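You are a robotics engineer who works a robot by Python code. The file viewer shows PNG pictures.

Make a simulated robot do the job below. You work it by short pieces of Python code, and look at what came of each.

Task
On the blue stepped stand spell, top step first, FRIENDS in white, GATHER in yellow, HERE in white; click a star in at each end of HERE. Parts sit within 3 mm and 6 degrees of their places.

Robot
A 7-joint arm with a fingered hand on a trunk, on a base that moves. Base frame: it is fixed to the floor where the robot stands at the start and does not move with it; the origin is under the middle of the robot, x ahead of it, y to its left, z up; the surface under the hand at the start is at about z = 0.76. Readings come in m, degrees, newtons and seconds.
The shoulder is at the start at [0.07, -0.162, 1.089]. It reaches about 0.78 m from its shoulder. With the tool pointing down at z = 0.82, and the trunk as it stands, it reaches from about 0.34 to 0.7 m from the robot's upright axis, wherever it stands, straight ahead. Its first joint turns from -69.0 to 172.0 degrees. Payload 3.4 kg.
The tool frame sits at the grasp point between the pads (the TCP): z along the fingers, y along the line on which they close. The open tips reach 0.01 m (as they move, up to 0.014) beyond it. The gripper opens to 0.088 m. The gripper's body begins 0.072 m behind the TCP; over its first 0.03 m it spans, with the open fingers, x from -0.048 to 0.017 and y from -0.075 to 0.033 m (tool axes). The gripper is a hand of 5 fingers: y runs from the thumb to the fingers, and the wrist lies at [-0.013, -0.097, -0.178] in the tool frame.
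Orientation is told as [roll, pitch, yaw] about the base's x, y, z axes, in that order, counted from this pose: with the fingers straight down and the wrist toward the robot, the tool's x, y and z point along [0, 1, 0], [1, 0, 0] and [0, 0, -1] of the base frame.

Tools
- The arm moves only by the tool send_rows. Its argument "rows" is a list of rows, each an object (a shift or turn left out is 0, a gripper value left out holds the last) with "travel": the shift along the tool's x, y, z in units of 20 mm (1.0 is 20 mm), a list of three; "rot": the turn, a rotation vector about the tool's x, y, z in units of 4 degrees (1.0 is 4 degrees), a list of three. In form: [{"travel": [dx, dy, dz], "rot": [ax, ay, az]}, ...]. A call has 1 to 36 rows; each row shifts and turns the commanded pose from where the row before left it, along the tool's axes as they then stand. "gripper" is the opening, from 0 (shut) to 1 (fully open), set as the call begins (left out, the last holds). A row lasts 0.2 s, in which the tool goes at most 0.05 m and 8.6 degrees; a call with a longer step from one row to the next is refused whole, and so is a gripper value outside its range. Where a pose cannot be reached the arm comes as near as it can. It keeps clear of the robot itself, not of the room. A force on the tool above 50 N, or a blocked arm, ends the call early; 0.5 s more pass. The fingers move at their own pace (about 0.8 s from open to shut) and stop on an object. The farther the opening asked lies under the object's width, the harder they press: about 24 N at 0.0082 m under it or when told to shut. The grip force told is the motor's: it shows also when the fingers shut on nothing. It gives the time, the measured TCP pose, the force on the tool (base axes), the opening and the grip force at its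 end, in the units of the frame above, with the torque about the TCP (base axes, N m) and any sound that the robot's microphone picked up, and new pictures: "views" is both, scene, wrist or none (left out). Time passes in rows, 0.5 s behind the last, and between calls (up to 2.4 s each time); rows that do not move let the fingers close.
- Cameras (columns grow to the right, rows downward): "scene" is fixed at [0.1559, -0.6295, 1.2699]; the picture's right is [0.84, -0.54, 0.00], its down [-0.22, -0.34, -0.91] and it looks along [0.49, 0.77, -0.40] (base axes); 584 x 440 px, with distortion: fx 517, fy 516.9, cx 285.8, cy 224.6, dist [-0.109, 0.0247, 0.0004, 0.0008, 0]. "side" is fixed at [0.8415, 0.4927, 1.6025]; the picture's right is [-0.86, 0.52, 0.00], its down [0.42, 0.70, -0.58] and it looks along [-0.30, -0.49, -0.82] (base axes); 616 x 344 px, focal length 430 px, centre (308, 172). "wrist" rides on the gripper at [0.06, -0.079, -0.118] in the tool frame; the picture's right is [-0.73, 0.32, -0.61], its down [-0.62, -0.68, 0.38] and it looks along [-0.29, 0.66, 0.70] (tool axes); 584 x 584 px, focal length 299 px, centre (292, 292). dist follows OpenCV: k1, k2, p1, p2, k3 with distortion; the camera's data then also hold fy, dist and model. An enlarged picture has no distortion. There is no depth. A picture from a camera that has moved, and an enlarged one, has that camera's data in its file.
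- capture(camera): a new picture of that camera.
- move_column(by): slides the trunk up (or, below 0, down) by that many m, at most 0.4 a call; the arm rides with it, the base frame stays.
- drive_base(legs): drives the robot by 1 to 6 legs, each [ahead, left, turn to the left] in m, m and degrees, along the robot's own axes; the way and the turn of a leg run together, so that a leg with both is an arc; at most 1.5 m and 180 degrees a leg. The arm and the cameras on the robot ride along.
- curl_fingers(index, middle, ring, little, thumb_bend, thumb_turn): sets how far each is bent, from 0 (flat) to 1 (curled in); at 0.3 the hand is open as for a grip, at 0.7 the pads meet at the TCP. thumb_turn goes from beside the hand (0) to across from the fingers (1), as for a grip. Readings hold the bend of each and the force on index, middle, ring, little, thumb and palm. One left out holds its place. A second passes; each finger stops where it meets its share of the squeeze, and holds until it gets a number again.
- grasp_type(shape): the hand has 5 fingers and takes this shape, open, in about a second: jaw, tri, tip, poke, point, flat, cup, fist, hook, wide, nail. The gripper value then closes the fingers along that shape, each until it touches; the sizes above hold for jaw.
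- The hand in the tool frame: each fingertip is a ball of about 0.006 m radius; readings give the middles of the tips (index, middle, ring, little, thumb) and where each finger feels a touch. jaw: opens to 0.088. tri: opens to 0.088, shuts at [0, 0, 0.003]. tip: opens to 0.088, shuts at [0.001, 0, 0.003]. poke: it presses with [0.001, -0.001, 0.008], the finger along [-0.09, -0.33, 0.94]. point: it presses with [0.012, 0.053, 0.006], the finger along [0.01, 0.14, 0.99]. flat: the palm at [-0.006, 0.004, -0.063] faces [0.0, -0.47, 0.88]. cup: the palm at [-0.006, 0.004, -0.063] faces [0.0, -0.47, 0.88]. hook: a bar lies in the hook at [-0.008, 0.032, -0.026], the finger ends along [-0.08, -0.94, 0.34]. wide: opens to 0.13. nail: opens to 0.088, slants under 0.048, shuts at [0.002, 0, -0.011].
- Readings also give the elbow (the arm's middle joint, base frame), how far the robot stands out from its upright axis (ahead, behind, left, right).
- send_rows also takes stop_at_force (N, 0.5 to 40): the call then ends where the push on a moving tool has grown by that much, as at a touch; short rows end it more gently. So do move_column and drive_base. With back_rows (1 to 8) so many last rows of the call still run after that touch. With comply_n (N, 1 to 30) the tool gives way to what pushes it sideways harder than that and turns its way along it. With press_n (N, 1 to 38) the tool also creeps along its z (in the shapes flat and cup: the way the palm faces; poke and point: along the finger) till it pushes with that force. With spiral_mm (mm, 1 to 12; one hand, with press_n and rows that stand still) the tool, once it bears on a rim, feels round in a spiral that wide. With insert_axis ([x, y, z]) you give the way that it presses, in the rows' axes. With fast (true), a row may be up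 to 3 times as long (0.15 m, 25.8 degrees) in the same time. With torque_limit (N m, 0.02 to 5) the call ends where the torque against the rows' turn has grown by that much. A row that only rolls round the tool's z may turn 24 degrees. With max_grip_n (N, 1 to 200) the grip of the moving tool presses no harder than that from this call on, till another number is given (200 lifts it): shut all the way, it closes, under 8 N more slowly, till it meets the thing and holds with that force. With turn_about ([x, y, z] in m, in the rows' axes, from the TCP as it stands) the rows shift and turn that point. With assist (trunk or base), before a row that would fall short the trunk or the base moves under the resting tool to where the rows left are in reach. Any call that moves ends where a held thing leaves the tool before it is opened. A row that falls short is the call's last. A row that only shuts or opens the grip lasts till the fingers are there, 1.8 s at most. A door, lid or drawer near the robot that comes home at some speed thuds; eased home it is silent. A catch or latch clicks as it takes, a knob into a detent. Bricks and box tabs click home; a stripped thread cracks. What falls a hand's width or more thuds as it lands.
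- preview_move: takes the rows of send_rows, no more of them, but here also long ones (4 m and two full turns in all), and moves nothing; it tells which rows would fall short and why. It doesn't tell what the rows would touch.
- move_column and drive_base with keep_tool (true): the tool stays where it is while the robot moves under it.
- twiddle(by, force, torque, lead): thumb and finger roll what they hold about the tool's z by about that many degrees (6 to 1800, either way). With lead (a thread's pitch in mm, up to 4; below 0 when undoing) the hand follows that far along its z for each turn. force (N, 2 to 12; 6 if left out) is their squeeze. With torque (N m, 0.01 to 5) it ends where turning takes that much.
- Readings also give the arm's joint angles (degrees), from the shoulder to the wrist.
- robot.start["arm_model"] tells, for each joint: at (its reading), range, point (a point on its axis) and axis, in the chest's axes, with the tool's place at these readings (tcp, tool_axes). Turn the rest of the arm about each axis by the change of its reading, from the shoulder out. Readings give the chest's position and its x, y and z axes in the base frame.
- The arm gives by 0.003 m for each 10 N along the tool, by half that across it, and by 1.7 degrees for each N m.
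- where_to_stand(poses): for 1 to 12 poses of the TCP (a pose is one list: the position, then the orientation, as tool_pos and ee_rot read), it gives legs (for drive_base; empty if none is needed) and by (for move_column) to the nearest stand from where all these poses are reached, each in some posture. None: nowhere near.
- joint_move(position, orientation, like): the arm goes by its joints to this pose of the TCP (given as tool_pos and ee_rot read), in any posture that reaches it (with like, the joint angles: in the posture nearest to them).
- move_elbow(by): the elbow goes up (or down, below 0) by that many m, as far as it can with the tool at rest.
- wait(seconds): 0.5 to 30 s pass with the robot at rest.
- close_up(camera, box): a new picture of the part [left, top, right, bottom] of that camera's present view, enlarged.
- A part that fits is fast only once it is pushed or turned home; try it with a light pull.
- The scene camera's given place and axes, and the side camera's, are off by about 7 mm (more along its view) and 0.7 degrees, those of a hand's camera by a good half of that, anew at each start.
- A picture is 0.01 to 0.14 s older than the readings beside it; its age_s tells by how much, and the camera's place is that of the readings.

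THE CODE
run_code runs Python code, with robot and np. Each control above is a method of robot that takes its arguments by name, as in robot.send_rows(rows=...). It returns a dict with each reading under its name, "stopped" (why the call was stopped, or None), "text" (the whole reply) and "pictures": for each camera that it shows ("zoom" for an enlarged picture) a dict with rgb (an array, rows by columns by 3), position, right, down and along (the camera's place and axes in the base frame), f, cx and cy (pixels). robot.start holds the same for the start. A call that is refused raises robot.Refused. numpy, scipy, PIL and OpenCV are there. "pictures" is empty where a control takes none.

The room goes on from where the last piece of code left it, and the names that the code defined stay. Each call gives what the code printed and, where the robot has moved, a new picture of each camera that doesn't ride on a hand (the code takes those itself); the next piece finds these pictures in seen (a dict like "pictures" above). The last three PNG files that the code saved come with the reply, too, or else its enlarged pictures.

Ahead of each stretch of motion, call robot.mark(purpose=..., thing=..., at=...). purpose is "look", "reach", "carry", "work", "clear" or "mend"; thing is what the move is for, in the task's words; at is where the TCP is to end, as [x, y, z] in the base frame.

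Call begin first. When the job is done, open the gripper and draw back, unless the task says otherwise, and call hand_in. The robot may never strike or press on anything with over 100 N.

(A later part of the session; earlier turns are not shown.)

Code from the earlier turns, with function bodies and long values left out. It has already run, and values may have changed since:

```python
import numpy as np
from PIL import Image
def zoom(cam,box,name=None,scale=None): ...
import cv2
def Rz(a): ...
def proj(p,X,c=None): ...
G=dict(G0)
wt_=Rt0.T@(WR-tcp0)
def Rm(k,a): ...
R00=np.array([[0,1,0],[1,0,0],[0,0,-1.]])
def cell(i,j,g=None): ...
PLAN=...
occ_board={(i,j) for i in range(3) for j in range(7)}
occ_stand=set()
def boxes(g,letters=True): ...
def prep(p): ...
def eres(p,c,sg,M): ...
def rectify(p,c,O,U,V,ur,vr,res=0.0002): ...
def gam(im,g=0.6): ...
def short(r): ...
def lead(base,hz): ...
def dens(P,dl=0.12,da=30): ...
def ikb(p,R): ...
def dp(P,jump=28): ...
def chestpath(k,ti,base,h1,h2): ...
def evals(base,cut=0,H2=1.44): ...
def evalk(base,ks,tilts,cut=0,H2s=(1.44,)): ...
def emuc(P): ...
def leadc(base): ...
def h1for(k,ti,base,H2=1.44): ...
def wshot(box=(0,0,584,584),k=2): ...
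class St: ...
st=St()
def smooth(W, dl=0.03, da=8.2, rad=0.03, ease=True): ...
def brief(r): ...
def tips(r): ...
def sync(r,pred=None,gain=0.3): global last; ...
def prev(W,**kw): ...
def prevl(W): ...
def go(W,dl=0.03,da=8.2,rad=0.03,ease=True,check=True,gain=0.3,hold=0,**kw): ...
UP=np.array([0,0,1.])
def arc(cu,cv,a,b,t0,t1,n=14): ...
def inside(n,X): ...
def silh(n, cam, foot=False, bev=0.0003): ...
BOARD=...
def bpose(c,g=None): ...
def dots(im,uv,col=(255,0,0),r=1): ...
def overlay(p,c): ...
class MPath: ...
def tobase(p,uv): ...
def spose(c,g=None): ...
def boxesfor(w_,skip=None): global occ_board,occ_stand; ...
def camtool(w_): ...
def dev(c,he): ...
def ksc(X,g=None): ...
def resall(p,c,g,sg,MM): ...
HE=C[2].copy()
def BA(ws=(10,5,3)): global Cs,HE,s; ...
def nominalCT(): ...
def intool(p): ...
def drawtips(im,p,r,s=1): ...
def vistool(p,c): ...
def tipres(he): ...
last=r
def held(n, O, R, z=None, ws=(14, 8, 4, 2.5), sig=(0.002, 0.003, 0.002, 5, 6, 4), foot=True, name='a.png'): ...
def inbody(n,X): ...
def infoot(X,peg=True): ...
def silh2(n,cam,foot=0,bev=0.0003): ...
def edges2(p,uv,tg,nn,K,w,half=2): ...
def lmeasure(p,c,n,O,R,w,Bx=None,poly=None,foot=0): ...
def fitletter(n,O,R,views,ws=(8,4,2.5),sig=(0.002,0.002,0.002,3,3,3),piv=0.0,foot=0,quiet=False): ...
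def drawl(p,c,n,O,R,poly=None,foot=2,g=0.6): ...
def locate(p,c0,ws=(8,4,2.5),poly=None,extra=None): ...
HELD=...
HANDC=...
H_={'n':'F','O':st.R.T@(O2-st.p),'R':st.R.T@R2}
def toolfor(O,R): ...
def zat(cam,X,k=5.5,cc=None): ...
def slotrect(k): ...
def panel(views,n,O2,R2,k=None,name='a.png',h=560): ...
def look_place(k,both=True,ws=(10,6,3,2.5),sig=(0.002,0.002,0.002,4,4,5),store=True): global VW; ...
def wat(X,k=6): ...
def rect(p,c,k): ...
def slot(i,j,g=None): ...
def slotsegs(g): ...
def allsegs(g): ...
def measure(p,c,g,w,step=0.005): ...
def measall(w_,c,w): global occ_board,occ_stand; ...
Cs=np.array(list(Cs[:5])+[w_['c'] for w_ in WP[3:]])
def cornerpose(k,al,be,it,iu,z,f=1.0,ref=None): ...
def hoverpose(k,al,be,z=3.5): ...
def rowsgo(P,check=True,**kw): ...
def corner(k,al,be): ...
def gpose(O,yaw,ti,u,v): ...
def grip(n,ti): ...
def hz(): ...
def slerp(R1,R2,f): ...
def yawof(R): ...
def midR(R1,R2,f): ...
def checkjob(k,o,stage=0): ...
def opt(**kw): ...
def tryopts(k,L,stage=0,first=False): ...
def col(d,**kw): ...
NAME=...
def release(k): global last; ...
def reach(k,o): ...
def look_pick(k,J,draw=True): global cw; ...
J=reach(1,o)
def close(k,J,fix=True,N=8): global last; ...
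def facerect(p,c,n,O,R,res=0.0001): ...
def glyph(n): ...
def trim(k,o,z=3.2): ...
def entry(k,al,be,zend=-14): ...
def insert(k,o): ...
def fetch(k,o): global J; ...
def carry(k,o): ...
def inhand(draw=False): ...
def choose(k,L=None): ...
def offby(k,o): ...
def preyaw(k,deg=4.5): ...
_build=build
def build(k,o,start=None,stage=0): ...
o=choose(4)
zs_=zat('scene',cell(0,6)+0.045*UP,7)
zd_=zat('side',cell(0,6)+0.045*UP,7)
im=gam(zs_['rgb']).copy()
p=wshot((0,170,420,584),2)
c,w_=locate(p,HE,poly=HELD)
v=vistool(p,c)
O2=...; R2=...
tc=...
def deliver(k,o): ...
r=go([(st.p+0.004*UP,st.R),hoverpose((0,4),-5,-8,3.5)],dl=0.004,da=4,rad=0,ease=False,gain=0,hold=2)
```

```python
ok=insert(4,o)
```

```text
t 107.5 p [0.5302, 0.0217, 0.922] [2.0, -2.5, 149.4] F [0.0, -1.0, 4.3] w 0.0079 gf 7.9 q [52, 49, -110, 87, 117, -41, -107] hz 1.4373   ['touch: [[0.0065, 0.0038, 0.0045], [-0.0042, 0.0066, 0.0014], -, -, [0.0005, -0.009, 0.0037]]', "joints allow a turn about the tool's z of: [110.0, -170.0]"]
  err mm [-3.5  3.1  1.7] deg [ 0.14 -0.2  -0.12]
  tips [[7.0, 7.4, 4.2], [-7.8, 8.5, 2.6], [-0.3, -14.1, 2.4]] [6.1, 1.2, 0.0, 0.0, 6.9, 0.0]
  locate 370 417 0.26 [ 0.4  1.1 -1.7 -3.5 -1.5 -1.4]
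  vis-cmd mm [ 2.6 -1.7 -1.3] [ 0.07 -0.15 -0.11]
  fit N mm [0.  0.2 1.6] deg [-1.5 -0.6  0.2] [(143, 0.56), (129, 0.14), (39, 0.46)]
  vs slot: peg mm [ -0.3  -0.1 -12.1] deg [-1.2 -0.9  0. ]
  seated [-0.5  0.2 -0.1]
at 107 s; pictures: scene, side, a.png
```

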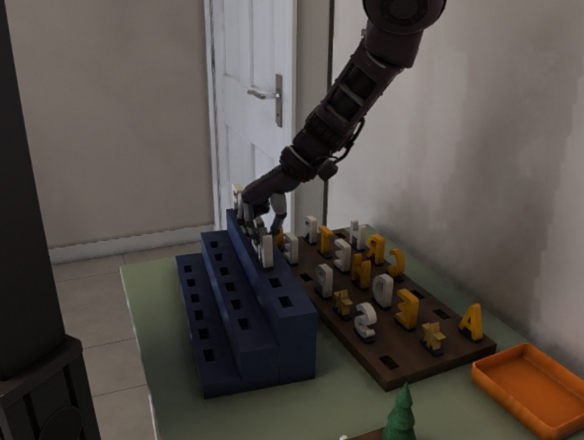

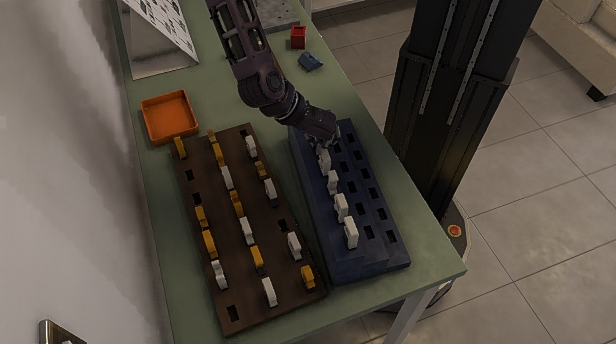

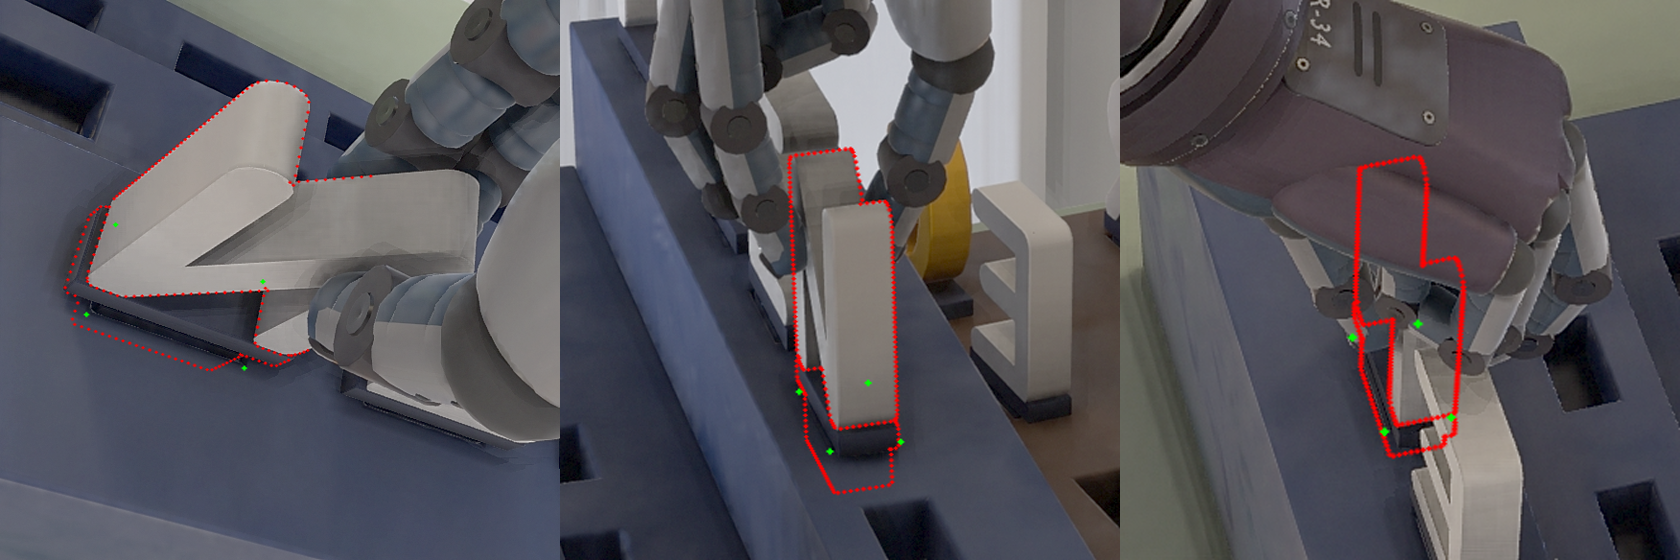

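```python
def grip(n,ti):
    f=ti/28
    return {'R':(4,54.3),'E':(1.5,54.8),'D':(5,54.0),'N':(10.5,42.3),'S':(1,54.2),'G':(1.5,53.5),'I':(-3*f,54.8-1.6*f),'T':(-3*f,54.8-1.2*f),'A':(f,42.5),'H':(7.5,33-1.2*f),'*':(0,28.5)}[n]
o=choose(5)
if o: release(4);fetch(5,o)
```

```text
{'ti': 0, 'd1': 0, 'd2': 0, 'be': -8} OK
  released w 0.0333 F [-0.6, -0.7, -0.4]
t 116.3 p [0.7198, -0.0749, 0.8356] [-0.1, 0.2, -8.3] F [-0.2, 0.3, 0.4] w 0.0332 gf 0.1 q [-2, 20, -4, 67, -10, -38, 55] hz 1.4372   ["joints allow a turn about the tool's z of: [80.0, -40.0]"]
  err mm [-0.9 -0.1 -0.7] deg [-0.07  0.21  0.13]
  locate 39 232 0.25 [-0.3 -0.9 -0.7  0.5  1.2 -0.5]
  vis-cmd mm [-1.9  1.7  0.5] [-0.05 -0.13  0.17]
  off grasp (t,left,up) mm [-2.4  1.3  0.2]
t 117.9 p [0.7204, -0.0745, 0.8369] [-0.1, 0.2, -8.3] F [-1.1, 0.0, -0.6] w 0.0079 gf 7.9 q [-1, 20, -4, 67, -10, -38, 55] hz 1.4372   ['mean force: [-0.04, 0.1, 0.04]', 'touch: [[0.0067, 0.0046, 0.0041], [-0.007, 0.0059, 0.0029], -, -, [-0.0006, -0.0094, 0.003]]', "joints allow a turn about the tool's z of: [80.0, -40.0]"]
  err mm [-0.3  0.3  0.6] deg [-0.07  0.21  0.13]
  tips [[8.2, 8.0, 3.3], [-6.1, 10.0, 4.2], [0.4, -12.6, 3.1]] [3.8, 1.5, 0.0, 0.1, 5.4, 0.0]
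  fit D mm [-1.4  1.2  0.2] deg [-0.7 -0.9  5.3] [(130, 0.37)]
  tips on letter (u,v) [[3.5, 53.6], [-10.9, 52.9], [-2.4, 53.6]]
at 118 s; pictures: scene, side, a.png
```

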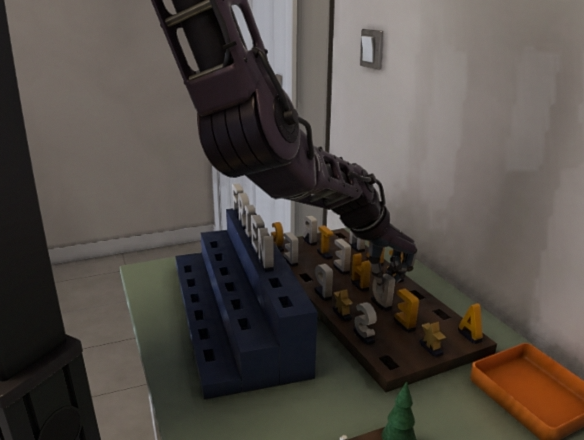

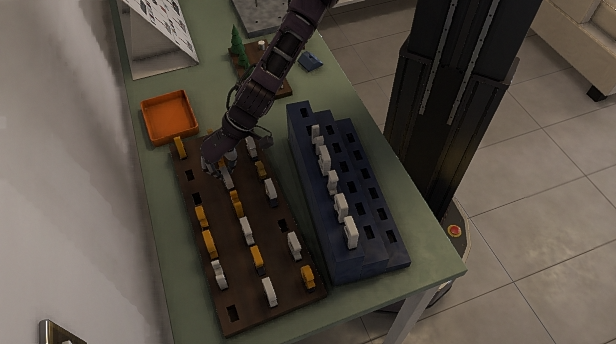

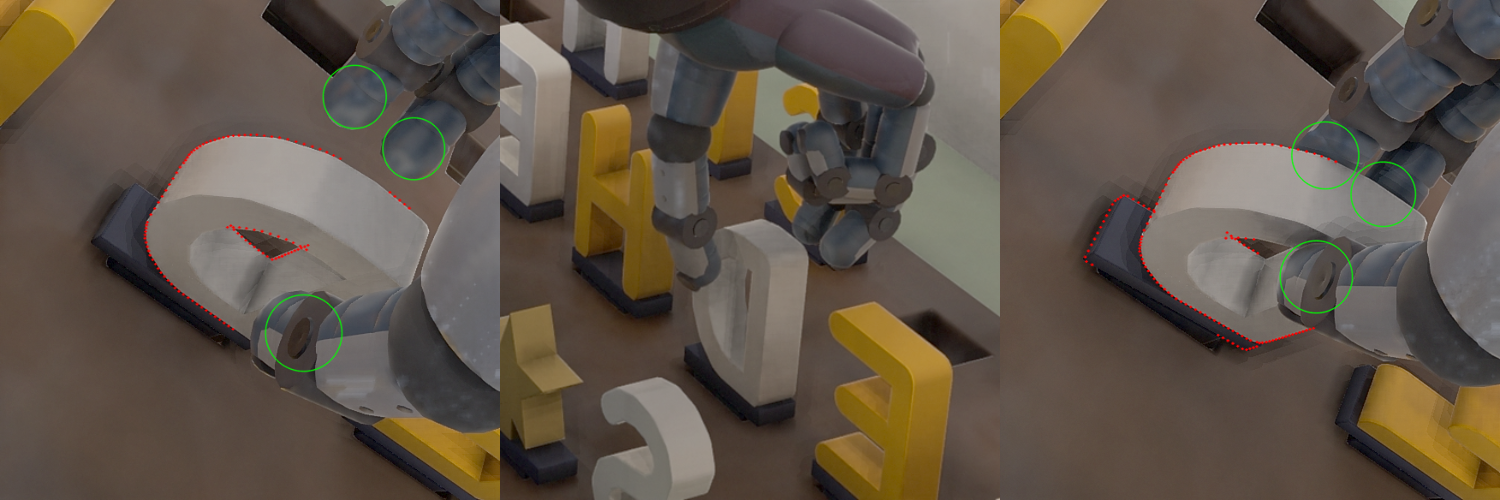

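```python
tx=checkjob(5,o,1);print(tx)
if tx.startswith('every'): ok=deliver(5,o)
zz=zat('scene',st.p+st.R@[0,-0.05,-0.07],2.6)
def toolgrid(p,c,x=-0.01,s=2):
    im=cv2.resize(gam(p['rgb']),None,fx=s,fy=s,interpolation=cv2.INTER_CUBIC)
    for y in range(-160,61,20):
        for z in range(-220,21,20):
            uv=(proj(p,st.p+st.R@[x,y/1000,z/1000],c)+0.5)*s;dots(im,uv,(255,255,0) if y%100==0 or z%100==0 else (0,255,0),2)
    return im
Image.fromarray(toolgrid(zz,Cs[0])).save('c.png')
```

```text
every row is in reach
rows 27
t 123.7 p [0.5101, -0.0458, 0.9547] [-6.6, 6.6, 157.8] F [-0.3, -1.0, -0.1] w 0.0063 gf 7.8 q [13, 65, -63, 110, 80, -52, -100] hz 1.4375   ['touch: [[0.0076, 0.0047, 0.0041], [-0.0074, 0.0065, 0.0035], -, -, [-0.0003, -0.0085, 0.0031]]', "joints allow a turn about the tool's z of: [130.0, -120.0]"]
  err mm [4.9 1.  0. ] deg [ 0.18 -0.09  0.13]
  tips [[6.7, 8.2, 4.5], [-6.1, 10.0, 4.2], [0.1, -12.0, 2.3]] [5.5, 2.6, 0.0, 0.0, 8.2, 0.0]
  locate 494 611 0.23 [ 1.4  0.5  0.7 -3.3 -0.7 -0.8]
  vis-cmd mm [ 0.5 -2.   0.2] [-0.09  0.09 -0.01]
  fit D mm [-0.8 -0.  -0.5] deg [ 0.1 -1.1 -1.3] [(137, 0.72), (133, 0.32), (100, 0.22)]
  vs slot: peg mm [6.9 1.9 9.9] deg [ 5.3 -9.  -1.5]
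  corner inset t,u,z [7.1 2.6 7.5]
  off 6.0 4.7 1.6
t 124.4 p [0.5032, -0.0445, 0.9501] [-6.0, 5.5, 159.0] F [-0.2, -0.1, 0.0] w 0.0063 gf 7.4 q [13, 64, -63, 109, 81, -53, -102] hz 1.4375   ['touch: [[0.0063, 0.005, 0.0037], [-0.0067, 0.0066, 0.0035], -, -, [0.0003, -0.008, 0.0022]]', "joints allow a turn about the tool's z of: [130.0, -120.0]"]
  err mm [-2.6  2.5 -0.4] deg [ 0.04  0.15 -0.07]
  locate 486 552 0.24 [ 0.5  1.9 -0.8 -2.4 -0.8 -0.4]
  vis-cmd mm [-0.9 -0.2 -0.7] [ 0.04  0.11 -0.19]
  fit D mm [-0.1 -0.4 -0.2] deg [ 1.1 -0.   0. ] [(131, 0.63), (119, 0.37), (91, 0.25)]
  vs slot: peg mm [-0.   1.6  4.6] deg [ 6.1 -7.9 -0.4]
  corner inset t,u,z [0.4 2.2 2.2]
t 127.8 p [0.5135, -0.043, 0.9334] [1.0, -2.1, 159.8] F [-0.2, -0.2, 2.6] w 0.0064 gf 7.5 q [19, 57, -66, 95, 92, -64, -109] hz 1.4371   ['touch: [[0.0074, 0.0048, 0.0038], [-0.0068, 0.0059, 0.0034], -, -, [0.0004, -0.0083, 0.0026]]', "joints allow a turn about the tool's z of: [60.0, -140.0]"]
  err mm [-2.3  1.4  1.6] deg [-0.21  0.28  0.29]
  tips [[6.7, 8.2, 4.5], [-6.1, 10.0, 4.2], [0.1, -13.5, 3.0]] [5.5, 2.6, 0.0, 0.1, 8.4, 0.0]
  locate 334 334 0.26 [ 0.8  1.2 -1.6 -6.2 -1.1 -1.5]
  vis-cmd mm [-1.   0.5  1.7] [-0.26  0.02  0.11]
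  fit D mm [0.  0.3 0. ] deg [-0.3 -0.5  0.5] [(136, 0.82), (154, 0.28), (67, 0.5)]
  vs slot: peg mm [ -0.3  -0.2 -12.3] deg [-0.6 -0.6  0.6]
  seated [-0.5 -0.1 -0.3]
at 128 s; pictures: scene, side, b.png, a.png, c.png
```

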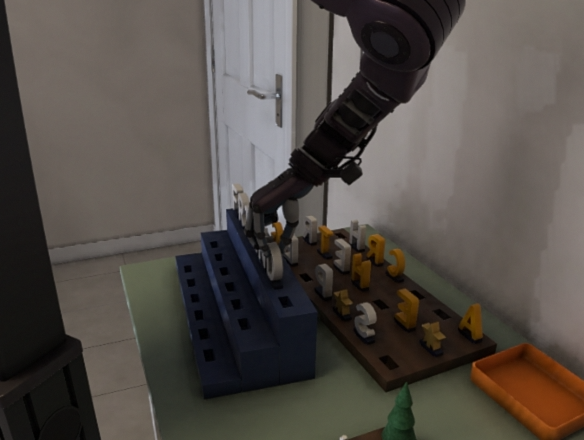

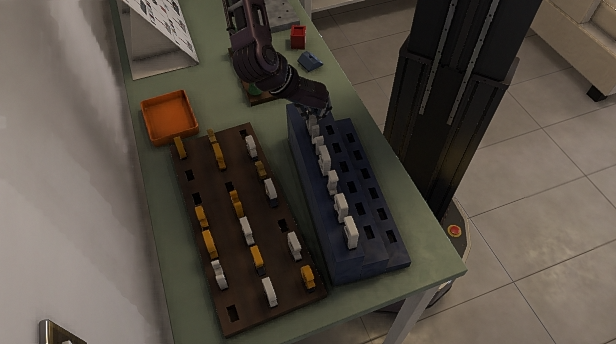

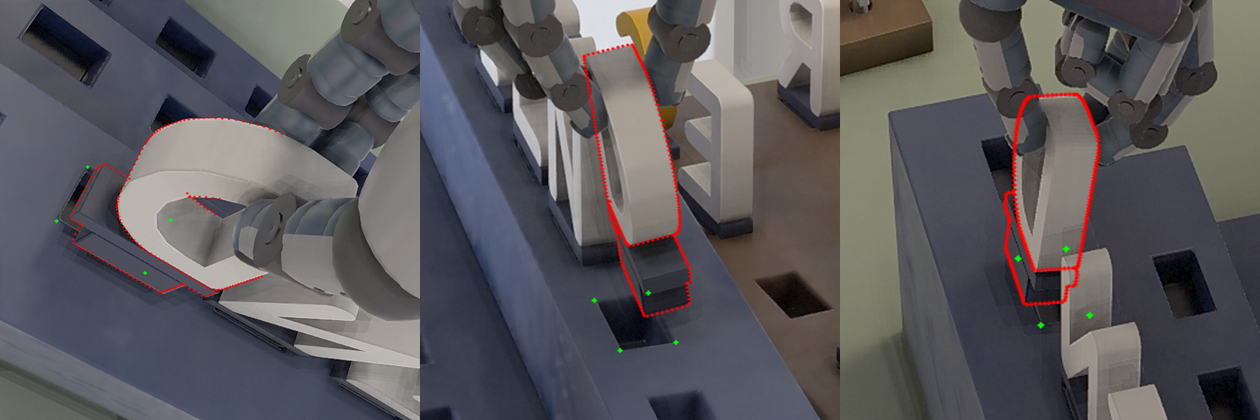

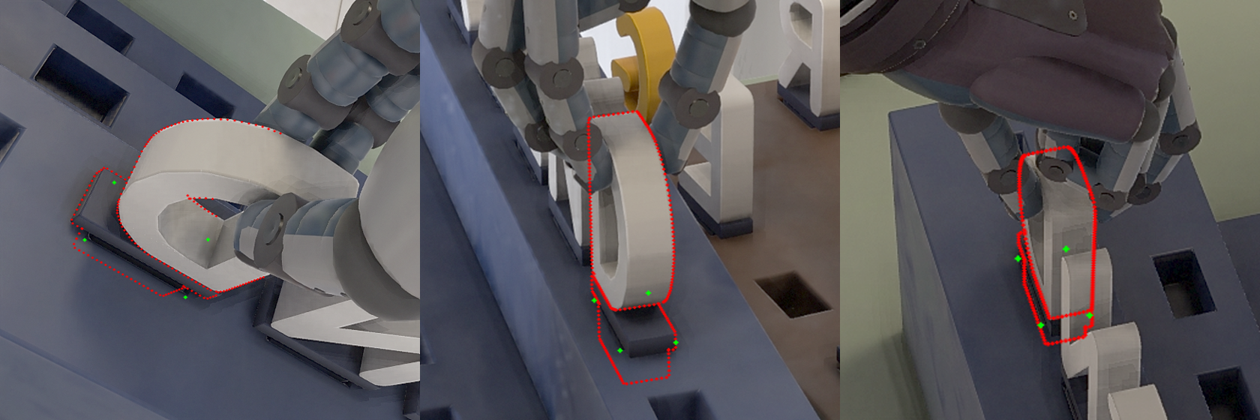

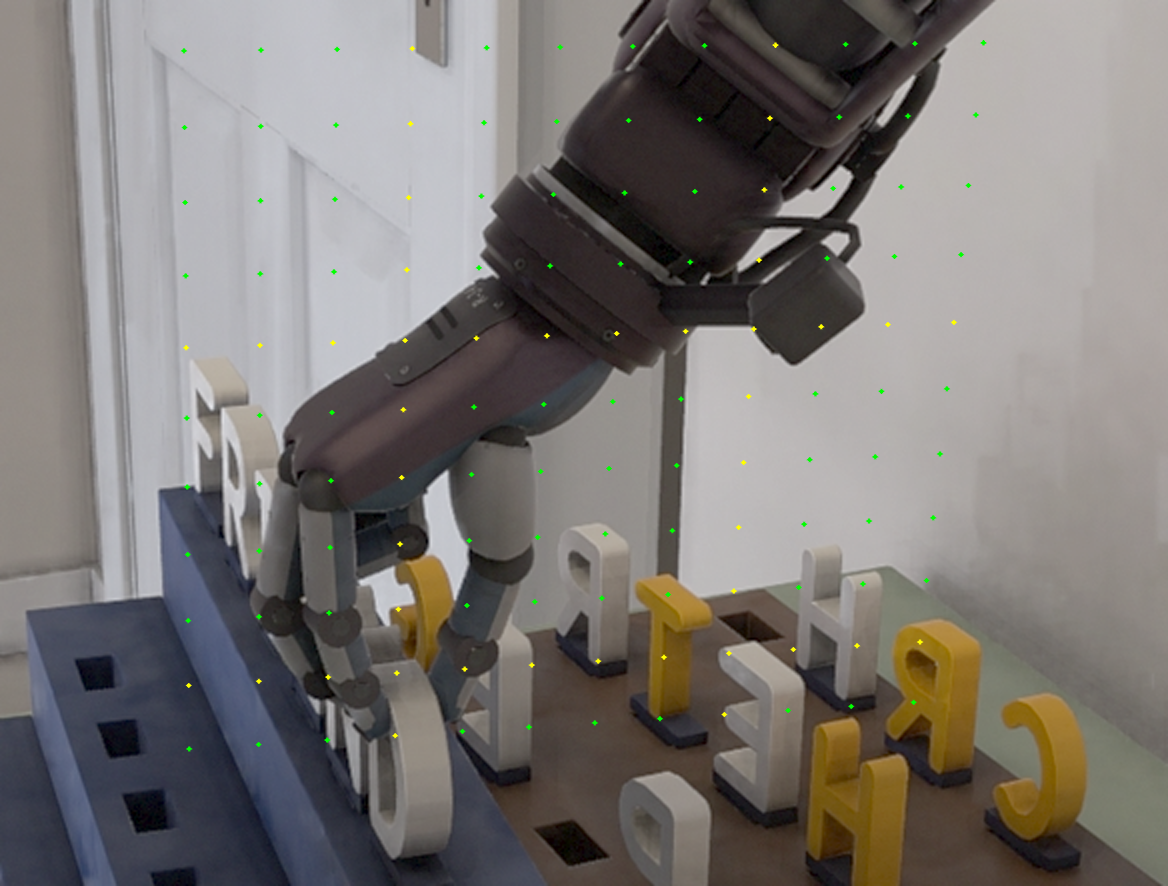

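```python
def caps(a,b,r,n=5): return [(np.array(a)+(np.array(b)-a)*t,r) for t in np.linspace(0,1,n)]
def handmodel(op):
    # op: 0 holding, 1 opened to 0.38
    S_=[];nm=[]
    def add(name,L): S_.extend(L);nm.extend([name]*len(L))
    for x in(0.007,-0.0075):
        pip=(x,0.032+0.007*op,-0.024-0.002*op);dip=(x,0.019+0.012*op,-0.005-0.002*op);tp=(x,0.008+0.014*op,0.003)
        add('finger',caps((x,0.022,-0.062),pip,0.008)+caps(pip,dip,0.007,4));add('tip',caps(dip,tp,0.006,3))
    add('thumb',caps((0,-0.028-0.002*op,-0.068),(0,-0.028-0.003*op,-0.04),0.013,4)+caps((0,-0.03-0.004*op,-0.035),(0,-0.023-0.008*op,-0.01),0.008,4));add('tip',caps((0,-0.023-0.008*op,-0.01),(0,-0.014-0.009*op,0.003),0.0065,3))
    for x,dz in((-0.021,0),(-0.034,-0.007)):
        add('ring',caps((x,0.02,-0.062+dz),(x,0.014,-0.027+dz),0.0075)+caps((x,0.014,-0.027+dz),(x,-0.008,-0.038+dz),0.0065,4)+caps((x,-0.008,-0.038+dz),(x,-0.004,-0.055),0.006,3))
    for x in(0.002,-0.015,-0.034): add('palm',caps((x,0.015,-0.072),(x*0.6-0.003,-0.04,-0.095),0.015)+[(np.array([-0.012,-0.04,-0.095]),0.024)])
    a=np.array([0,0.602,0.799]);e2=np.array([0,0.799,-0.602]);e1=np.array([1.,0,0])
    for s_,r_ in((0.078,0.031),(0.065,0.032),(0.05,0.032)):
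        add('flange',[(wt_+a*s_+r_*(np.cos(t)*e1+np.sin(t)*e2),0.004) for t in np.linspace(0,2*np.pi,24,endpoint=False)])
    add('wrist',caps(wt_,wt_+a*0.03,0.037,3)+[(wt_,0.048)]);add('camera',[(np.array([0.064,-0.088,-0.128]),0.022)])
    return np.array([s[0] for s in S_]),np.array([s[1] for s in S_]),np.array(nm)
def obstacles(skipb=None,skips=None):
    Bx=boxes(G,False);nm=['top step','mid step','low step','board'];lo,hh=np.array([-0.0072,-0.0205,0]),np.array([0.0072,0.0205,0.060])
    for c in occ_board:
        if c!=skipb: Bx.append((cell(*c),Rz(G['byaw']),lo,hh-[0,0,0.011*(BOARD[c][0]=='*')]));nm.append(f'b{c}')
    for c in occ_stand:
        if c!=skips: Bx.append((slot(*c),Rz(G['syaw']),lo,hh));nm.append(f's{c}')
    return Bx,nm
def clear(P,op,skipb=None,skips=None,Hh=None,top=3):
    X,r,nm=handmodel(op)
    if Hh is not None:
        L=np.array([[a*0.007,b*0.0205,z] for a in(-1,1) for b in(-1,0,1) for z in np.linspace(0.002,0.058,8)]+[[a*0.007,b*0.014,-0.012] for a in(-1,1) for b in(-1,0,1)])
        X=np.r_[X,Hh['O']+L@Hh['R'].T];r=np.r_[r,np.zeros(len(L))];nm=np.r_[nm,['letter']*len(L)]
    W=np.array([p+X@R.T for p,R in P]);Bx,bn=obstacles(skipb,skips);out=[]
    for (o_,R,lo,hh),b in zip(Bx,bn):
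        a=(W-o_)@R;q=np.maximum(lo-a,a-hh);d=np.linalg.norm(q.clip(0),axis=2)+q.max(2).clip(None,0)-r
        for part in set(nm):
            dd=d[:,nm==part].min(1);out.append((round(dd.min()*1000,1),str(part),b,f'{dd.argmin()}/{len(P)}'))
    return sorted(out)[:top]
def clearjob(k,o,stage=0):
    J=build(k,o,stage=stage);n,c,s_,t=PLAN[k];cur=[kk for kk in occ_stand if np.linalg.norm((slot(*kk)-st.p)[:2])<0.025]
    f=lambda L:' '.join(f'{a}:{b}-{c_}@{d}' for a,b,c_,d in L)
    if stage==0: print('   reach',f(clear(smooth([(st.p,st.R)]+J['reach']+J['down'],0.008,2.2,0.025)[1:],1,c,cur[0] if cur else None)))
    W=J['lift']+J['carry']
    print('   carry',f(clear(smooth(W,0.008,2.2,0.025),0,c,None,J['H'])))
    sv=dict(H_);H_.update(J['H']);E=entry(s_,o['al'],o['be']);H_.update(sv)
    print('   entry',f(clear(E,0,c)),'| open',f(clear([(J['e'][0]+d*UP,J['e'][1]) for d in np.arange(0,0.1,0.01)],1,c,top=2)))
o=choose(6);clearjob(6,o)
Image.new('RGB',(8,8)).save('a.png')
```

```text
{'ti': 0, 'd1': 0, 'd2': 0, 'be': -8} OK
   reach 21.9:tip-s(0, 4)@0/90 28.5:finger-b(1, 5)@89/90 29.5:camera-s(0, 4)@89/90
   carry 8.5:letter-top step@91/92 15.0:letter-s(0, 5)@90/92 18.3:letter-board@0/92
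   entry 20.2:ring-s(0, 5)@11/12 21.1:tip-s(0, 5)@9/12 23.6:finger-s(0, 5)@11/12 | open 21.8:ring-s(0, 5)@0/10 26.2:tip-s(0, 5)@0/10
at 128 s; pictures: scene, side, a.png
```

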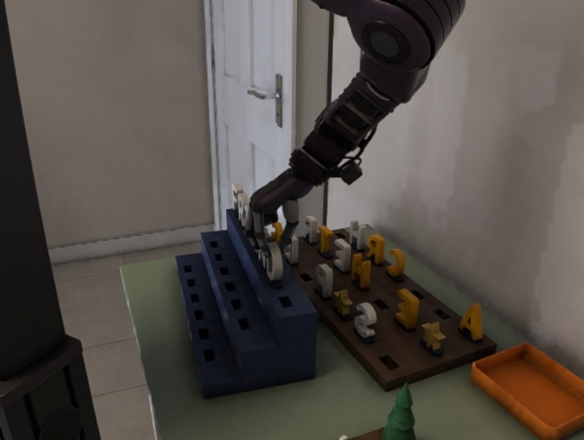

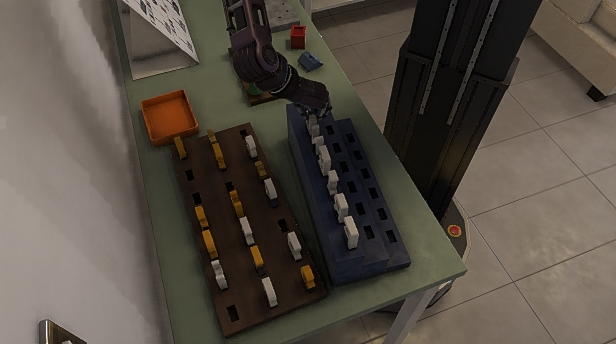

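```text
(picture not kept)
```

```python
def clearjob(k,o,stage=0):
    J=build(k,o,stage=stage);n,c,s_,t=PLAN[k];cur=[kk for kk in occ_stand if np.linalg.norm((slot(*kk)-st.p)[:2])<0.025];m=[]
    def f(L): m.append(L[0][0]);return ' '.join(f'{a}:{b}-{c_}@{d}' for a,b,c_,d in L)
    if stage==0:
        P=smooth([(st.p,st.R)]+J['reach']+J['down'],0.008,2.2,0.025);i0=next(i for i,(p,R) in enumerate(P) if p[2]>st.p[2]+0.028 or np.linalg.norm(p-st.p)>0.04)
        print('   reach',f(clear(P[i0:],1,c,None)))
    W=J['lift']+J['carry']
    print('   carry',f(clear(smooth(W,0.008,2.2,0.025)[:-2],0,c,None,J['H'])))
    sv=dict(H_);H_.update(J['H']);E=entry(s_,o['al'],o['be']);H_.update(sv)
    print('   entry',f(clear(E,0,c)),'| open',f(clear([(J['e'][0]+d*UP,J['e'][1]) for d in np.arange(0,0.1,0.01)],1,c,top=2)));return m
BIAS=np.zeros(3)
def build(k,o,start=None,stage=0):
    J=_build(k,o,start,stage);b=(J['b'][0]+0.002*UP+(BIAS if stage else 0),J['b'][1]);J['b']=b;J['carry'][-1]=b
    if stage: J['carry'][-2]=(J['carry'][-2][0]+BIAS,J['carry'][-2][1])
    return J
def fetch(k,o):
    global J,BIAS
    J=reach(k,o);e=look_pick(k,J);im0=Image.open('a.png').copy()
    BIAS=Rz(G['byaw'])@(e*[0.8,0.6,0])/1000+[0,0.001,0]
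    if abs(e).max()<5:
        close(k,J,fix=abs(e).max()>0.8);im=Image.new('RGB',(1500,500));im.paste(im0,(0,0));im.paste(Image.open('a.png').resize((500,500)),(1000,0));im.resize((1200,400)).save('a.png')
m=clearjob(6,o)
if min(m)>7: release(5);fetch(6,o)
```

```text
reach 20.1:tip-s(0, 5)@11/87 21.9:camera-s(0, 5)@86/87 27.2:tip-s(0, 4)@9/87
   carry 13.5:letter-top step@89/90 15.1:letter-s(0, 5)@89/90 18.3:letter-board@0/90
   entry 20.2:ring-s(0, 5)@11/12 21.1:tip-s(0, 5)@9/12 23.6:finger-s(0, 5)@11/12 | open 21.8:ring-s(0, 5)@0/10 26.2:tip-s(0, 5)@0/10
  released w 0.0337 F [0.5, 0.9, -0.8]
t 135.2 p [0.6301, -0.129, 0.8332] [0.0, 0.1, -8.0] F [-0.3, -0.7, -0.2] w 0.0336 gf 0.0 q [-19, 11, 12, 82, -9, -33, 40] hz 1.4373   ["joints allow a turn about the tool's z of: [160.0, -140.0]"]
  err mm [-4.  -0.5 -3.3] deg [0.01 0.1  0.43]
  locate 82 181 0.18 [ 0.6 -1.7 -1.5  0.5 -1.5  1.6]
  vis-cmd mm [0.9 2.7 1. ] [ 0.21 -0.07 -0.07]
  off grasp (t,left,up) mm [-3.3  1.7 -2.3]
t 136.7 p [0.6342, -0.13, 0.8356] [0.0, 0.0, -8.5] F [0.8, 0.1, 0.8] w 0.0086 gf 7.6 q [-19, 11, 13, 82, -8, -34, 40] hz 1.4373   ['mean force: [-0.11, 0.1, 0.26]', 'touch: [[0.0075, 0.0064, 0.0028], [-0.0073, 0.006, 0.0041], -, -, [-0.0005, -0.0081, 0.0029]]', "joints allow a turn about the tool's z of: [160.0, -140.0]"]
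  err mm [ 0.1 -1.5 -0.9] deg [ 0.    0.   -0.07]
  tips [[7.7, 9.6, 3.8], [-7.0, 9.7, 4.1], [-0.6, -13.3, 2.4]] [1.4, 2.3, 0.1, 0.0, 3.6, 0.0]
  fit S mm [-3.1 -0.2 -0.1] deg [ 1.7 -2.7  2.3] [(109, 0.55)]
  tips on letter (u,v) [[6.1, 54.2], [-8.6, 53.4], [-1.3, 54.3]]
at 137 s; pictures: scene, side, a.png
```

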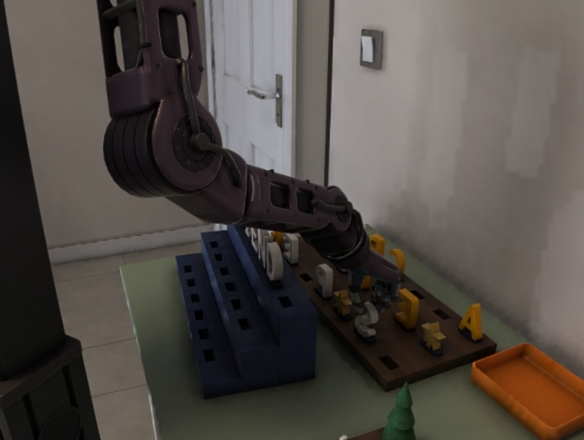

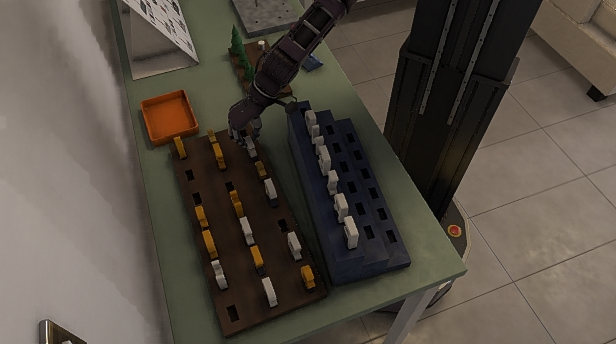

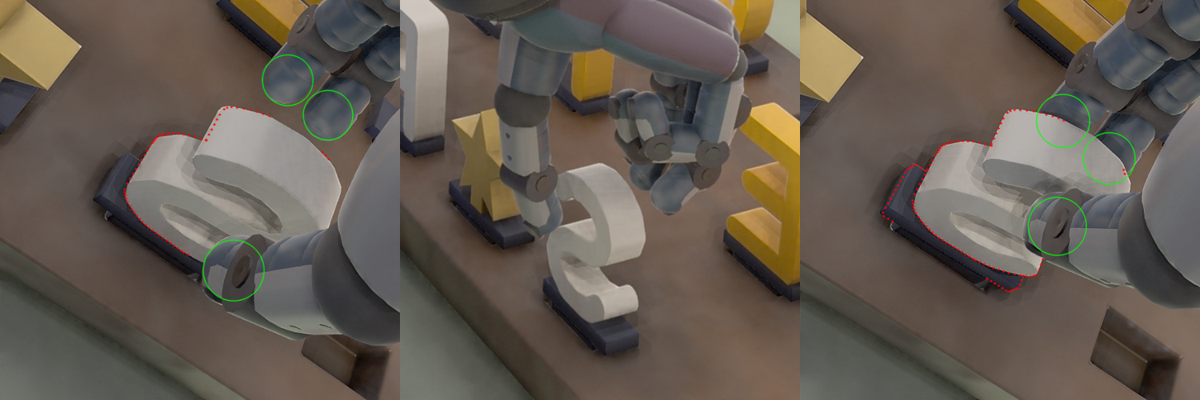

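```python
def run(k,o):
    tx=checkjob(k,o,1)
    if not tx.startswith('every'): print(tx);return False
    return deliver(k,o)
ok=run(6,o)
```

```text
rows 28
t 143.2 p [0.4888, -0.1017, 0.9569] [-3.5, 5.1, 160.3] F [0.1, 0.3, 0.8] w 0.0087 gf 7.9 q [-9, 66, -40, 111, 80, -59, -109] hz 1.4386   ['touch: [[0.0065, 0.0062, 0.0023], [-0.0086, 0.0053, 0.0033], -, -, [-0.0012, -0.0069, 0.0023]]', "joints allow a turn about the tool's z of: [60.0, -110.0]"]
  err mm [ 1.2 -0.8  1.8] deg [-0.11  0.09 -0.46]
  tips [[7.7, 9.7, 2.8], [-8.6, 9.4, 2.5], [-1.3, -12.2, 2.2]] [3.3, 4.6, 0.0, 0.1, 7.8, 0.0]
  locate 405 413 0.28 [ 0.1  0.7 -1.1 -4.5 -1.4  0.1]
  vis-cmd mm [ 3.5 -1.4  1.4] [-0.16 -0.01 -0.44]
  fit S mm [-0.1 -0.4  0.9] deg [ 1.   0.9 -3.2] [(108, 0.96), (128, 0.33), (82, 0.61)]
  vs slot: peg mm [ 0.4  2.7 12.5] deg [ 6.1 -7.1 -3.9]
  corner inset t,u,z [ 0.1  3.8 10.1]
  off 1.8 7.3 3.8
t 146.7 p [0.4986, -0.0996, 0.9326] [2.8, -2.0, 164.5] F [-0.6, -1.0, 0.8] w 0.0086 gf 8.4 q [2, 59, -48, 96, 86, -72, -116] hz 1.4391 STOP stopped in row 14: the force on the tool changed by as much as was asked; the commanded pose now lies on the row's line, as far along as the tool got ['touch: [[0.0062, 0.0064, 0.0019], [-0.0067, 0.0052, 0.002], -, -, [0.0003, -0.0075, 0.0033]]', "joints allow a turn about the tool's z of: [70.0, -120.0]", "stopped in row 14: the force on the tool changed by as much as was asked; the commanded pose now lies on the row's line, as far along as the tool got"]
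  err mm [-1.4  1.   1.9] deg [0.01 0.28 0.08]
  tips [[6.9, 9.2, 2.3], [-7.2, 8.9, 2.1], [-0.3, -11.6, 3.3]] [3.6, 4.2, 0.0, 0.0, 7.9, 0.0]
  locate 171 171 0.21 [ 1.   2.3 -0.7 -1.7 -2.1  0. ]
  vis-cmd mm [ 1.4 -0.4 -0.4] [-0.14 -0.12 -0.08]
  fit S mm [ 0.8 -0.5  0.3] deg [ 1.1  0.8 -1.2] [(105, 0.84), (149, 0.38), (63, 0.31)]
  vs slot: peg mm [ -0.3   1.1 -12.1] deg [ 0.9  0.9 -1.2]
  seated [-0.2  0.9 -0.1]
at 147 s; pictures: scene, side, b.png, a.png
```

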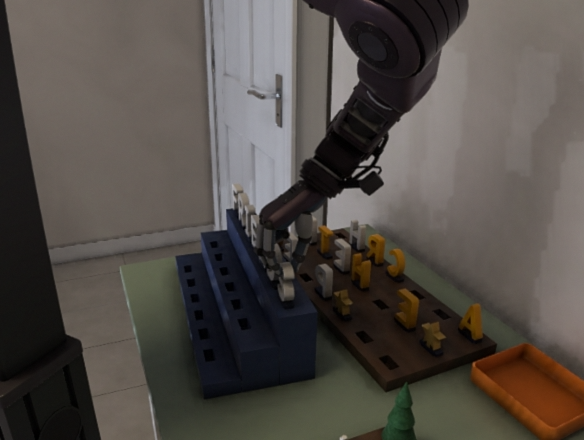

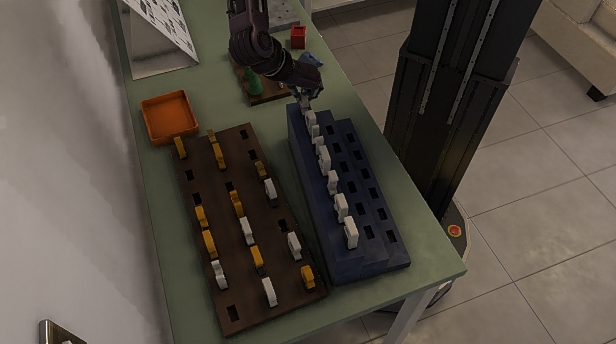

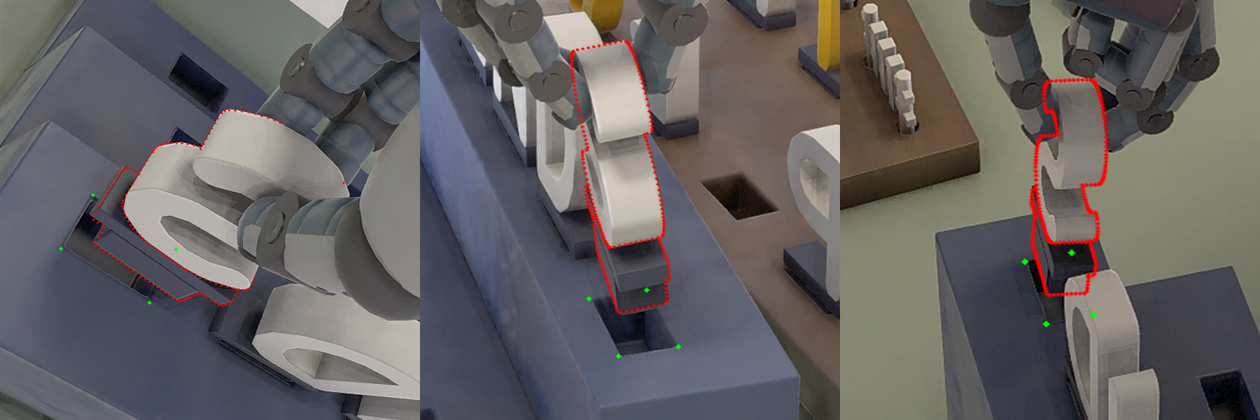

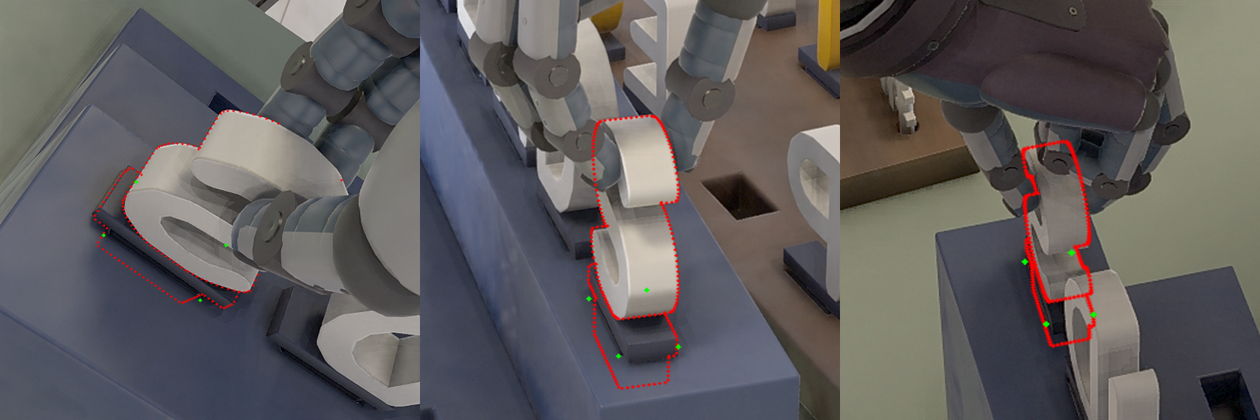

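```python
_grip=grip
def grip(n,ti):
    if n=='G': return (1.5+3.5*ti/20,53.5)
    return _grip(n,ti)
for ti in (0,-15,-25):
    print(ti);clearjob(7,opt(ti=ti,d1=-0.1,d2=0.1))
tryopts(7,[dict(ti=ti,d1=d1,d2=d2,fc=fc) for ti,d1,d2 in((-20,-0.1,0.1),(-20,-0.13,0.13),(-20,-0.13,0.08)) for fc in(0.5,0.25)])
Image.new('RGB',(8,8)).save('a.png')
```

```text
0
   reach 2.1:flange-s(0, 0)@93/94 10.2:thumb-top step@93/94 16.5:wrist-s(0, 0)@93/94
   carry 13.2:letter-s(0, 0)@60/108 16.0:letter-s(0, 1)@67/108 18.3:letter-board@0/108
   entry 10.4:thumb-s(0, 0)@9/12 11.3:thumb-s(0, 1)@9/12 17.0:thumb-top step@11/12 | open 7.5:thumb-s(0, 0)@0/10 8.6:thumb-s(0, 1)@0/10
-15
   reach 3.0:flange-s(0, 0)@94/95 8.2:thumb-top step@94/95 15.8:tip-top step@90/95
   carry 13.3:letter-s(0, 0)@62/108 15.7:letter-s(0, 1)@68/108 18.3:letter-board@0/108
   entry 9.6:thumb-s(0, 1)@10/12 16.6:thumb-top step@11/12 17.0:thumb-s(0, 0)@9/12 | open 6.6:thumb-s(0, 1)@0/10 11.5:tip-top step@0/10
-25
   reach 7.7:thumb-top step@94/95 12.5:flange-s(0, 0)@94/95 15.3:tip-top step@90/95
   carry 13.4:letter-s(0, 0)@63/108 15.6:letter-s(0, 1)@69/108 18.3:letter-board@0/108
   entry 9.6:thumb-s(0, 1)@9/12 16.0:thumb-top step@11/12 16.9:palm-s(0, 1)@11/12 | open 6.6:thumb-s(0, 1)@0/10 11.5:tip-top step@0/10
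{'ti': -20, 'd1': -0.1, 'd2': 0.1, 'fc': 0.5} row 3, 4, 5, 6, 7 (row 3: the arm would meet the robot's body; short by 0.029 m and 14.0 d
{'ti': -20, 'd1': -0.1, 'd2': 0.1, 'fc': 0.25} row 3, 4, 5, 6, 7 (row 3: the arm would meet the robot's body; short by 0.029 m and 14.0 d
{'ti': -20, 'd1': -0.13, 'd2': 0.13, 'fc': 0.5} row 3, 4, 5, 6, 7 (row 3: the arm would meet the robot's body; short by 0.042 m and 19.0 d
{'ti': -20, 'd1': -0.13, 'd2': 0.13, 'fc': 0.25} row 3, 4, 5, 6, 7 (row 3: the arm would meet the robot's body; short by 0.042 m and 19.0 d
{'ti': -20, 'd1': -0.13, 'd2': 0.08, 'fc': 0.5} row 3, 4, 5, 6, 7, 8 (row 3: the arm would meet the robot's body; short by 0.042 m and 19.
{'ti': -20, 'd1': -0.13, 'd2': 0.08, 'fc': 0.25} row 3, 4, 5, 6, 7, 8 (row 3: the arm would meet the robot's body; short by 0.042 m and 19.
at 147 s; pictures: scene, side, a.png
```

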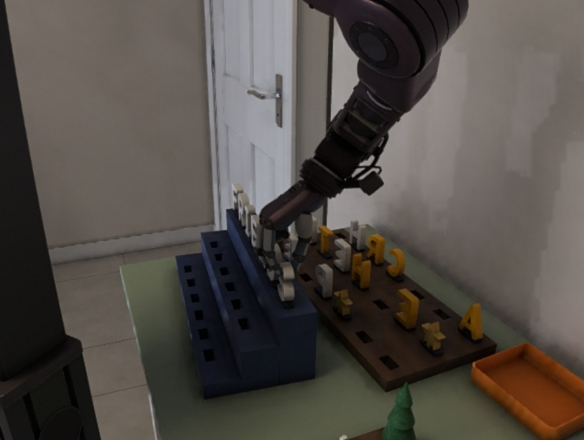

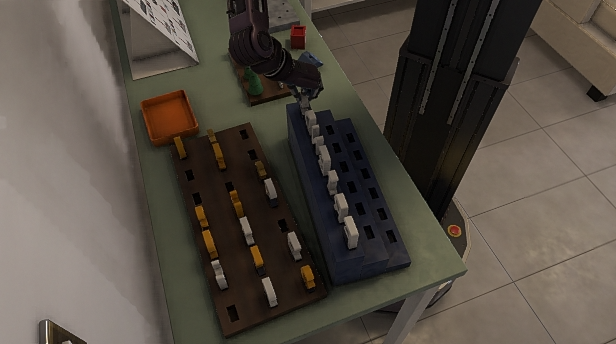

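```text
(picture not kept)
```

```python
PITCH=0
def gpose(O,yaw,ti,u,v):
    R=Rz(yaw)@Rm(1,np.radians(PITCH))@R00@Rm(1,np.radians(ti));return O+Rz(yaw)@np.array([0,-u,v])/1000-R@np.array([0,-0.003,0.003]),R
PITCH=5
clearjob(7,opt(ti=0,d1=0,d2=0))
tryopts(7,[dict(ti=0,d1=d1,d2=-d1,fr=fr,fc=fc) for d1 in(0,-0.07) for fr in(0.5,0.85) for fc in(0.5,0.25)])
Image.new('RGB',(8,8)).save('a.png')
```

```text
reach 12.3:flange-s(0, 0)@88/89 14.1:thumb-top step@88/89 17.9:tip-top step@84/89
   carry 13.2:letter-s(0, 0)@60/108 15.9:letter-s(0, 1)@67/108 18.3:letter-board@0/108
   entry 14.1:thumb-s(0, 0)@9/12 14.9:thumb-s(0, 1)@9/12 18.9:tip-top step@11/12 | open 11.2:thumb-s(0, 0)@0/10 12.1:thumb-s(0, 1)@0/10
{'ti': 0, 'd1': 0, 'd2': 0, 'fr': 0.5, 'fc': 0.5} OK
{'ti': 0, 'd1': 0, 'd2': 0, 'fr': 0.5, 'fc': 0.25} OK
{'ti': 0, 'd1': 0, 'd2': 0, 'fr': 0.85, 'fc': 0.5} OK
{'ti': 0, 'd1': 0, 'd2': 0, 'fr': 0.85, 'fc': 0.25} OK
{'ti': 0, 'd1': -0.07, 'd2': 0.07, 'fr': 0.5, 'fc': 0.5} OK
{'ti': 0, 'd1': -0.07, 'd2': 0.07, 'fr': 0.5, 'fc': 0.25} OK
{'ti': 0, 'd1': -0.07, 'd2': 0.07, 'fr': 0.85, 'fc': 0.5} OK
{'ti': 0, 'd1': -0.07, 'd2': 0.07, 'fr': 0.85, 'fc': 0.25} OK
at 147 s; pictures: scene, side, a.png
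```

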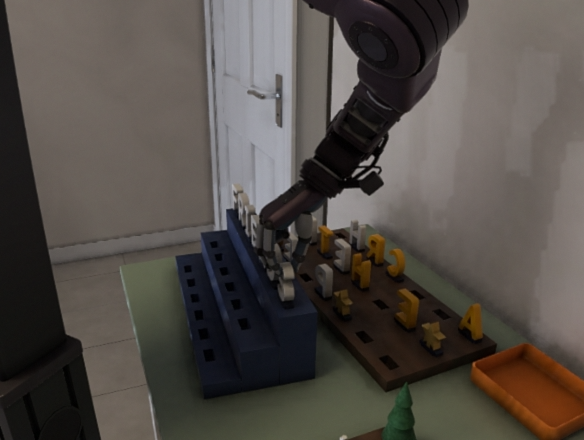

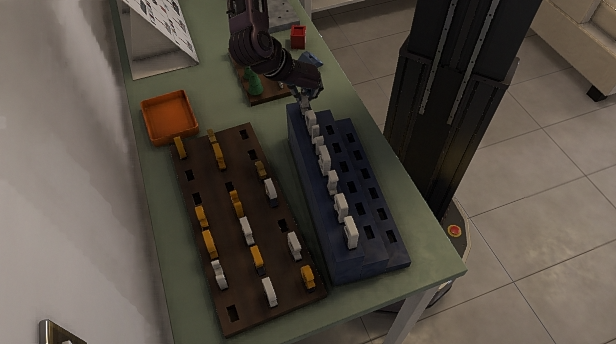

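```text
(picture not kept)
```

```python
FF=np.array([0.002,-0.001,0.0005])
def build(k,o,start=None,stage=0):
    J=_build(k,o,start,stage);b=(J['b'][0]+0.001*UP+(BIAS if stage else 0),J['b'][1]);J['b']=b
    if PLAN[k][2][0]>0: J['carry']=[(p+0.006*UP,R) for p,R in J['carry']]
    J['carry'][-1]=b
    if stage: J['carry'][-2]=(J['carry'][-2][0]+BIAS,J['carry'][-2][1])
    n=3 if not J['down'] else 1
    J['reach']=J['reach'][:-n]+[(p+FF,R) for p,R in J['reach'][-n:]];J['down']=[(p+FF,R) for p,R in J['down']]
    return J
def fetch(k,o):
    global J,BIAS
    J=reach(k,o);e=look_pick(k,J);im0=Image.open('a.png').copy()
    BIAS=(Rz(G['byaw'])@e/1000-FF)*[0.7,0.5,0]
    if abs(e).max()<5:
        close(k,J,fix=abs(e).max()>0.8);im=Image.new('RGB',(1500,500));im.paste(im0,(0,0));im.paste(Image.open('a.png').resize((500,500)),(1000,0));im.resize((1200,400)).save('a.png')
def carry(k,o):
    n,c,s_,t=PLAN[k];J=build(k,o,stage=1);robot.mark(purpose='carry',thing=NAME[k],at=J['e'][0].tolist())
    pre=[(st.p+d*UP,st.R) for d in (0.003,0.011,0.025)]
    if o['d2']:
        r=rowsgo(pre);tips(r);occ_board.discard(c);assert r['gripper_force']>4 and r['finger forces'][4]>3
        col(o['d2']);inhand();J=build(k,o,stage=1);W=J['carry']
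        if W[0][0][2]<st.p[2]+0.005: W=W[1:]
        r=go(W,rad=0.025,hold=1,gain=0)
    else:
        for dl in(0.03,0.036,0.042):
            P=pre+smooth([pre[-1]]+J['carry'],dl,8.4,0.025)
            if len(P)<=35: break
        P.append(P[-1]);print('rows',len(P));r=rowsgo(P);occ_board.discard(c)
    tips(r)
    if r['stopped'] is None:
        look_place(s_,ws=(14,8,4,2.5));corner(s_,o['al'],o['be'])
o=opt(ti=0,fr=0.7)
assert checkjob(7,o).startswith('every')
release(6);fetch(7,o)
```

```text
released w 0.0319 F [0.0, 0.1, 0.0]
t 155.0 p [0.6839, 0.2161, 0.8389] [0.3, 5.1, -8.3] F [-0.5, 0.1, -0.3] w 0.032 gf 0.0 q [32, -5, -37, 24, -21, -47, 88] hz 1.4388   ["joints allow a turn about the tool's z of: [0.0, -50.0]"]
  err mm [-3.5  0.9  2.8] deg [0.31 0.06 0.1 ]
  locate 175 257 0.3 [ 0.8  0.3  0.2  3.9 -0.5  2.9]
  vis-cmd mm [ 0.3 -0.2  0.8] [ 0.15 -0.3   0.03]
  off grasp (t,left,up) mm [-1.2 -0.5  4.2]
t 156.6 p [0.6838, 0.216, 0.835] [-0.1, 5.3, -8.3] F [0.5, 1.1, -1.1] w 0.0069 gf 8.3 q [38, -9, -42, 10, -19, -40, 93] hz 1.4389   ['mean force: [0.07, -0.47, -0.14]', 'touch: [[0.0077, 0.0035, 0.0043], [-0.0089, 0.0037, 0.0036], -, -, [0.0004, -0.0097, 0.0026]]', "joints allow a turn about the tool's z of: [0.0, 0.0]"]
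  err mm [-1.6 -0.2 -0.6] deg [-0.05  0.31  0.14]
  tips [[9.2, 6.9, 4.6], [-6.7, 7.4, 2.2], [0.4, -14.5, 3.0]] [5.7, 3.3, 0.0, 0.1, 8.6, 0.0]
  fit G mm [-0.  -1.2  0.5] deg [1.4 0.6 4.1] [(123, 0.49)]
  tips on letter (u,v) [[5.9, 50.6], [-10.0, 52.6], [-1.4, 54.1]]
at 157 s; pictures: scene, side, a.png
```

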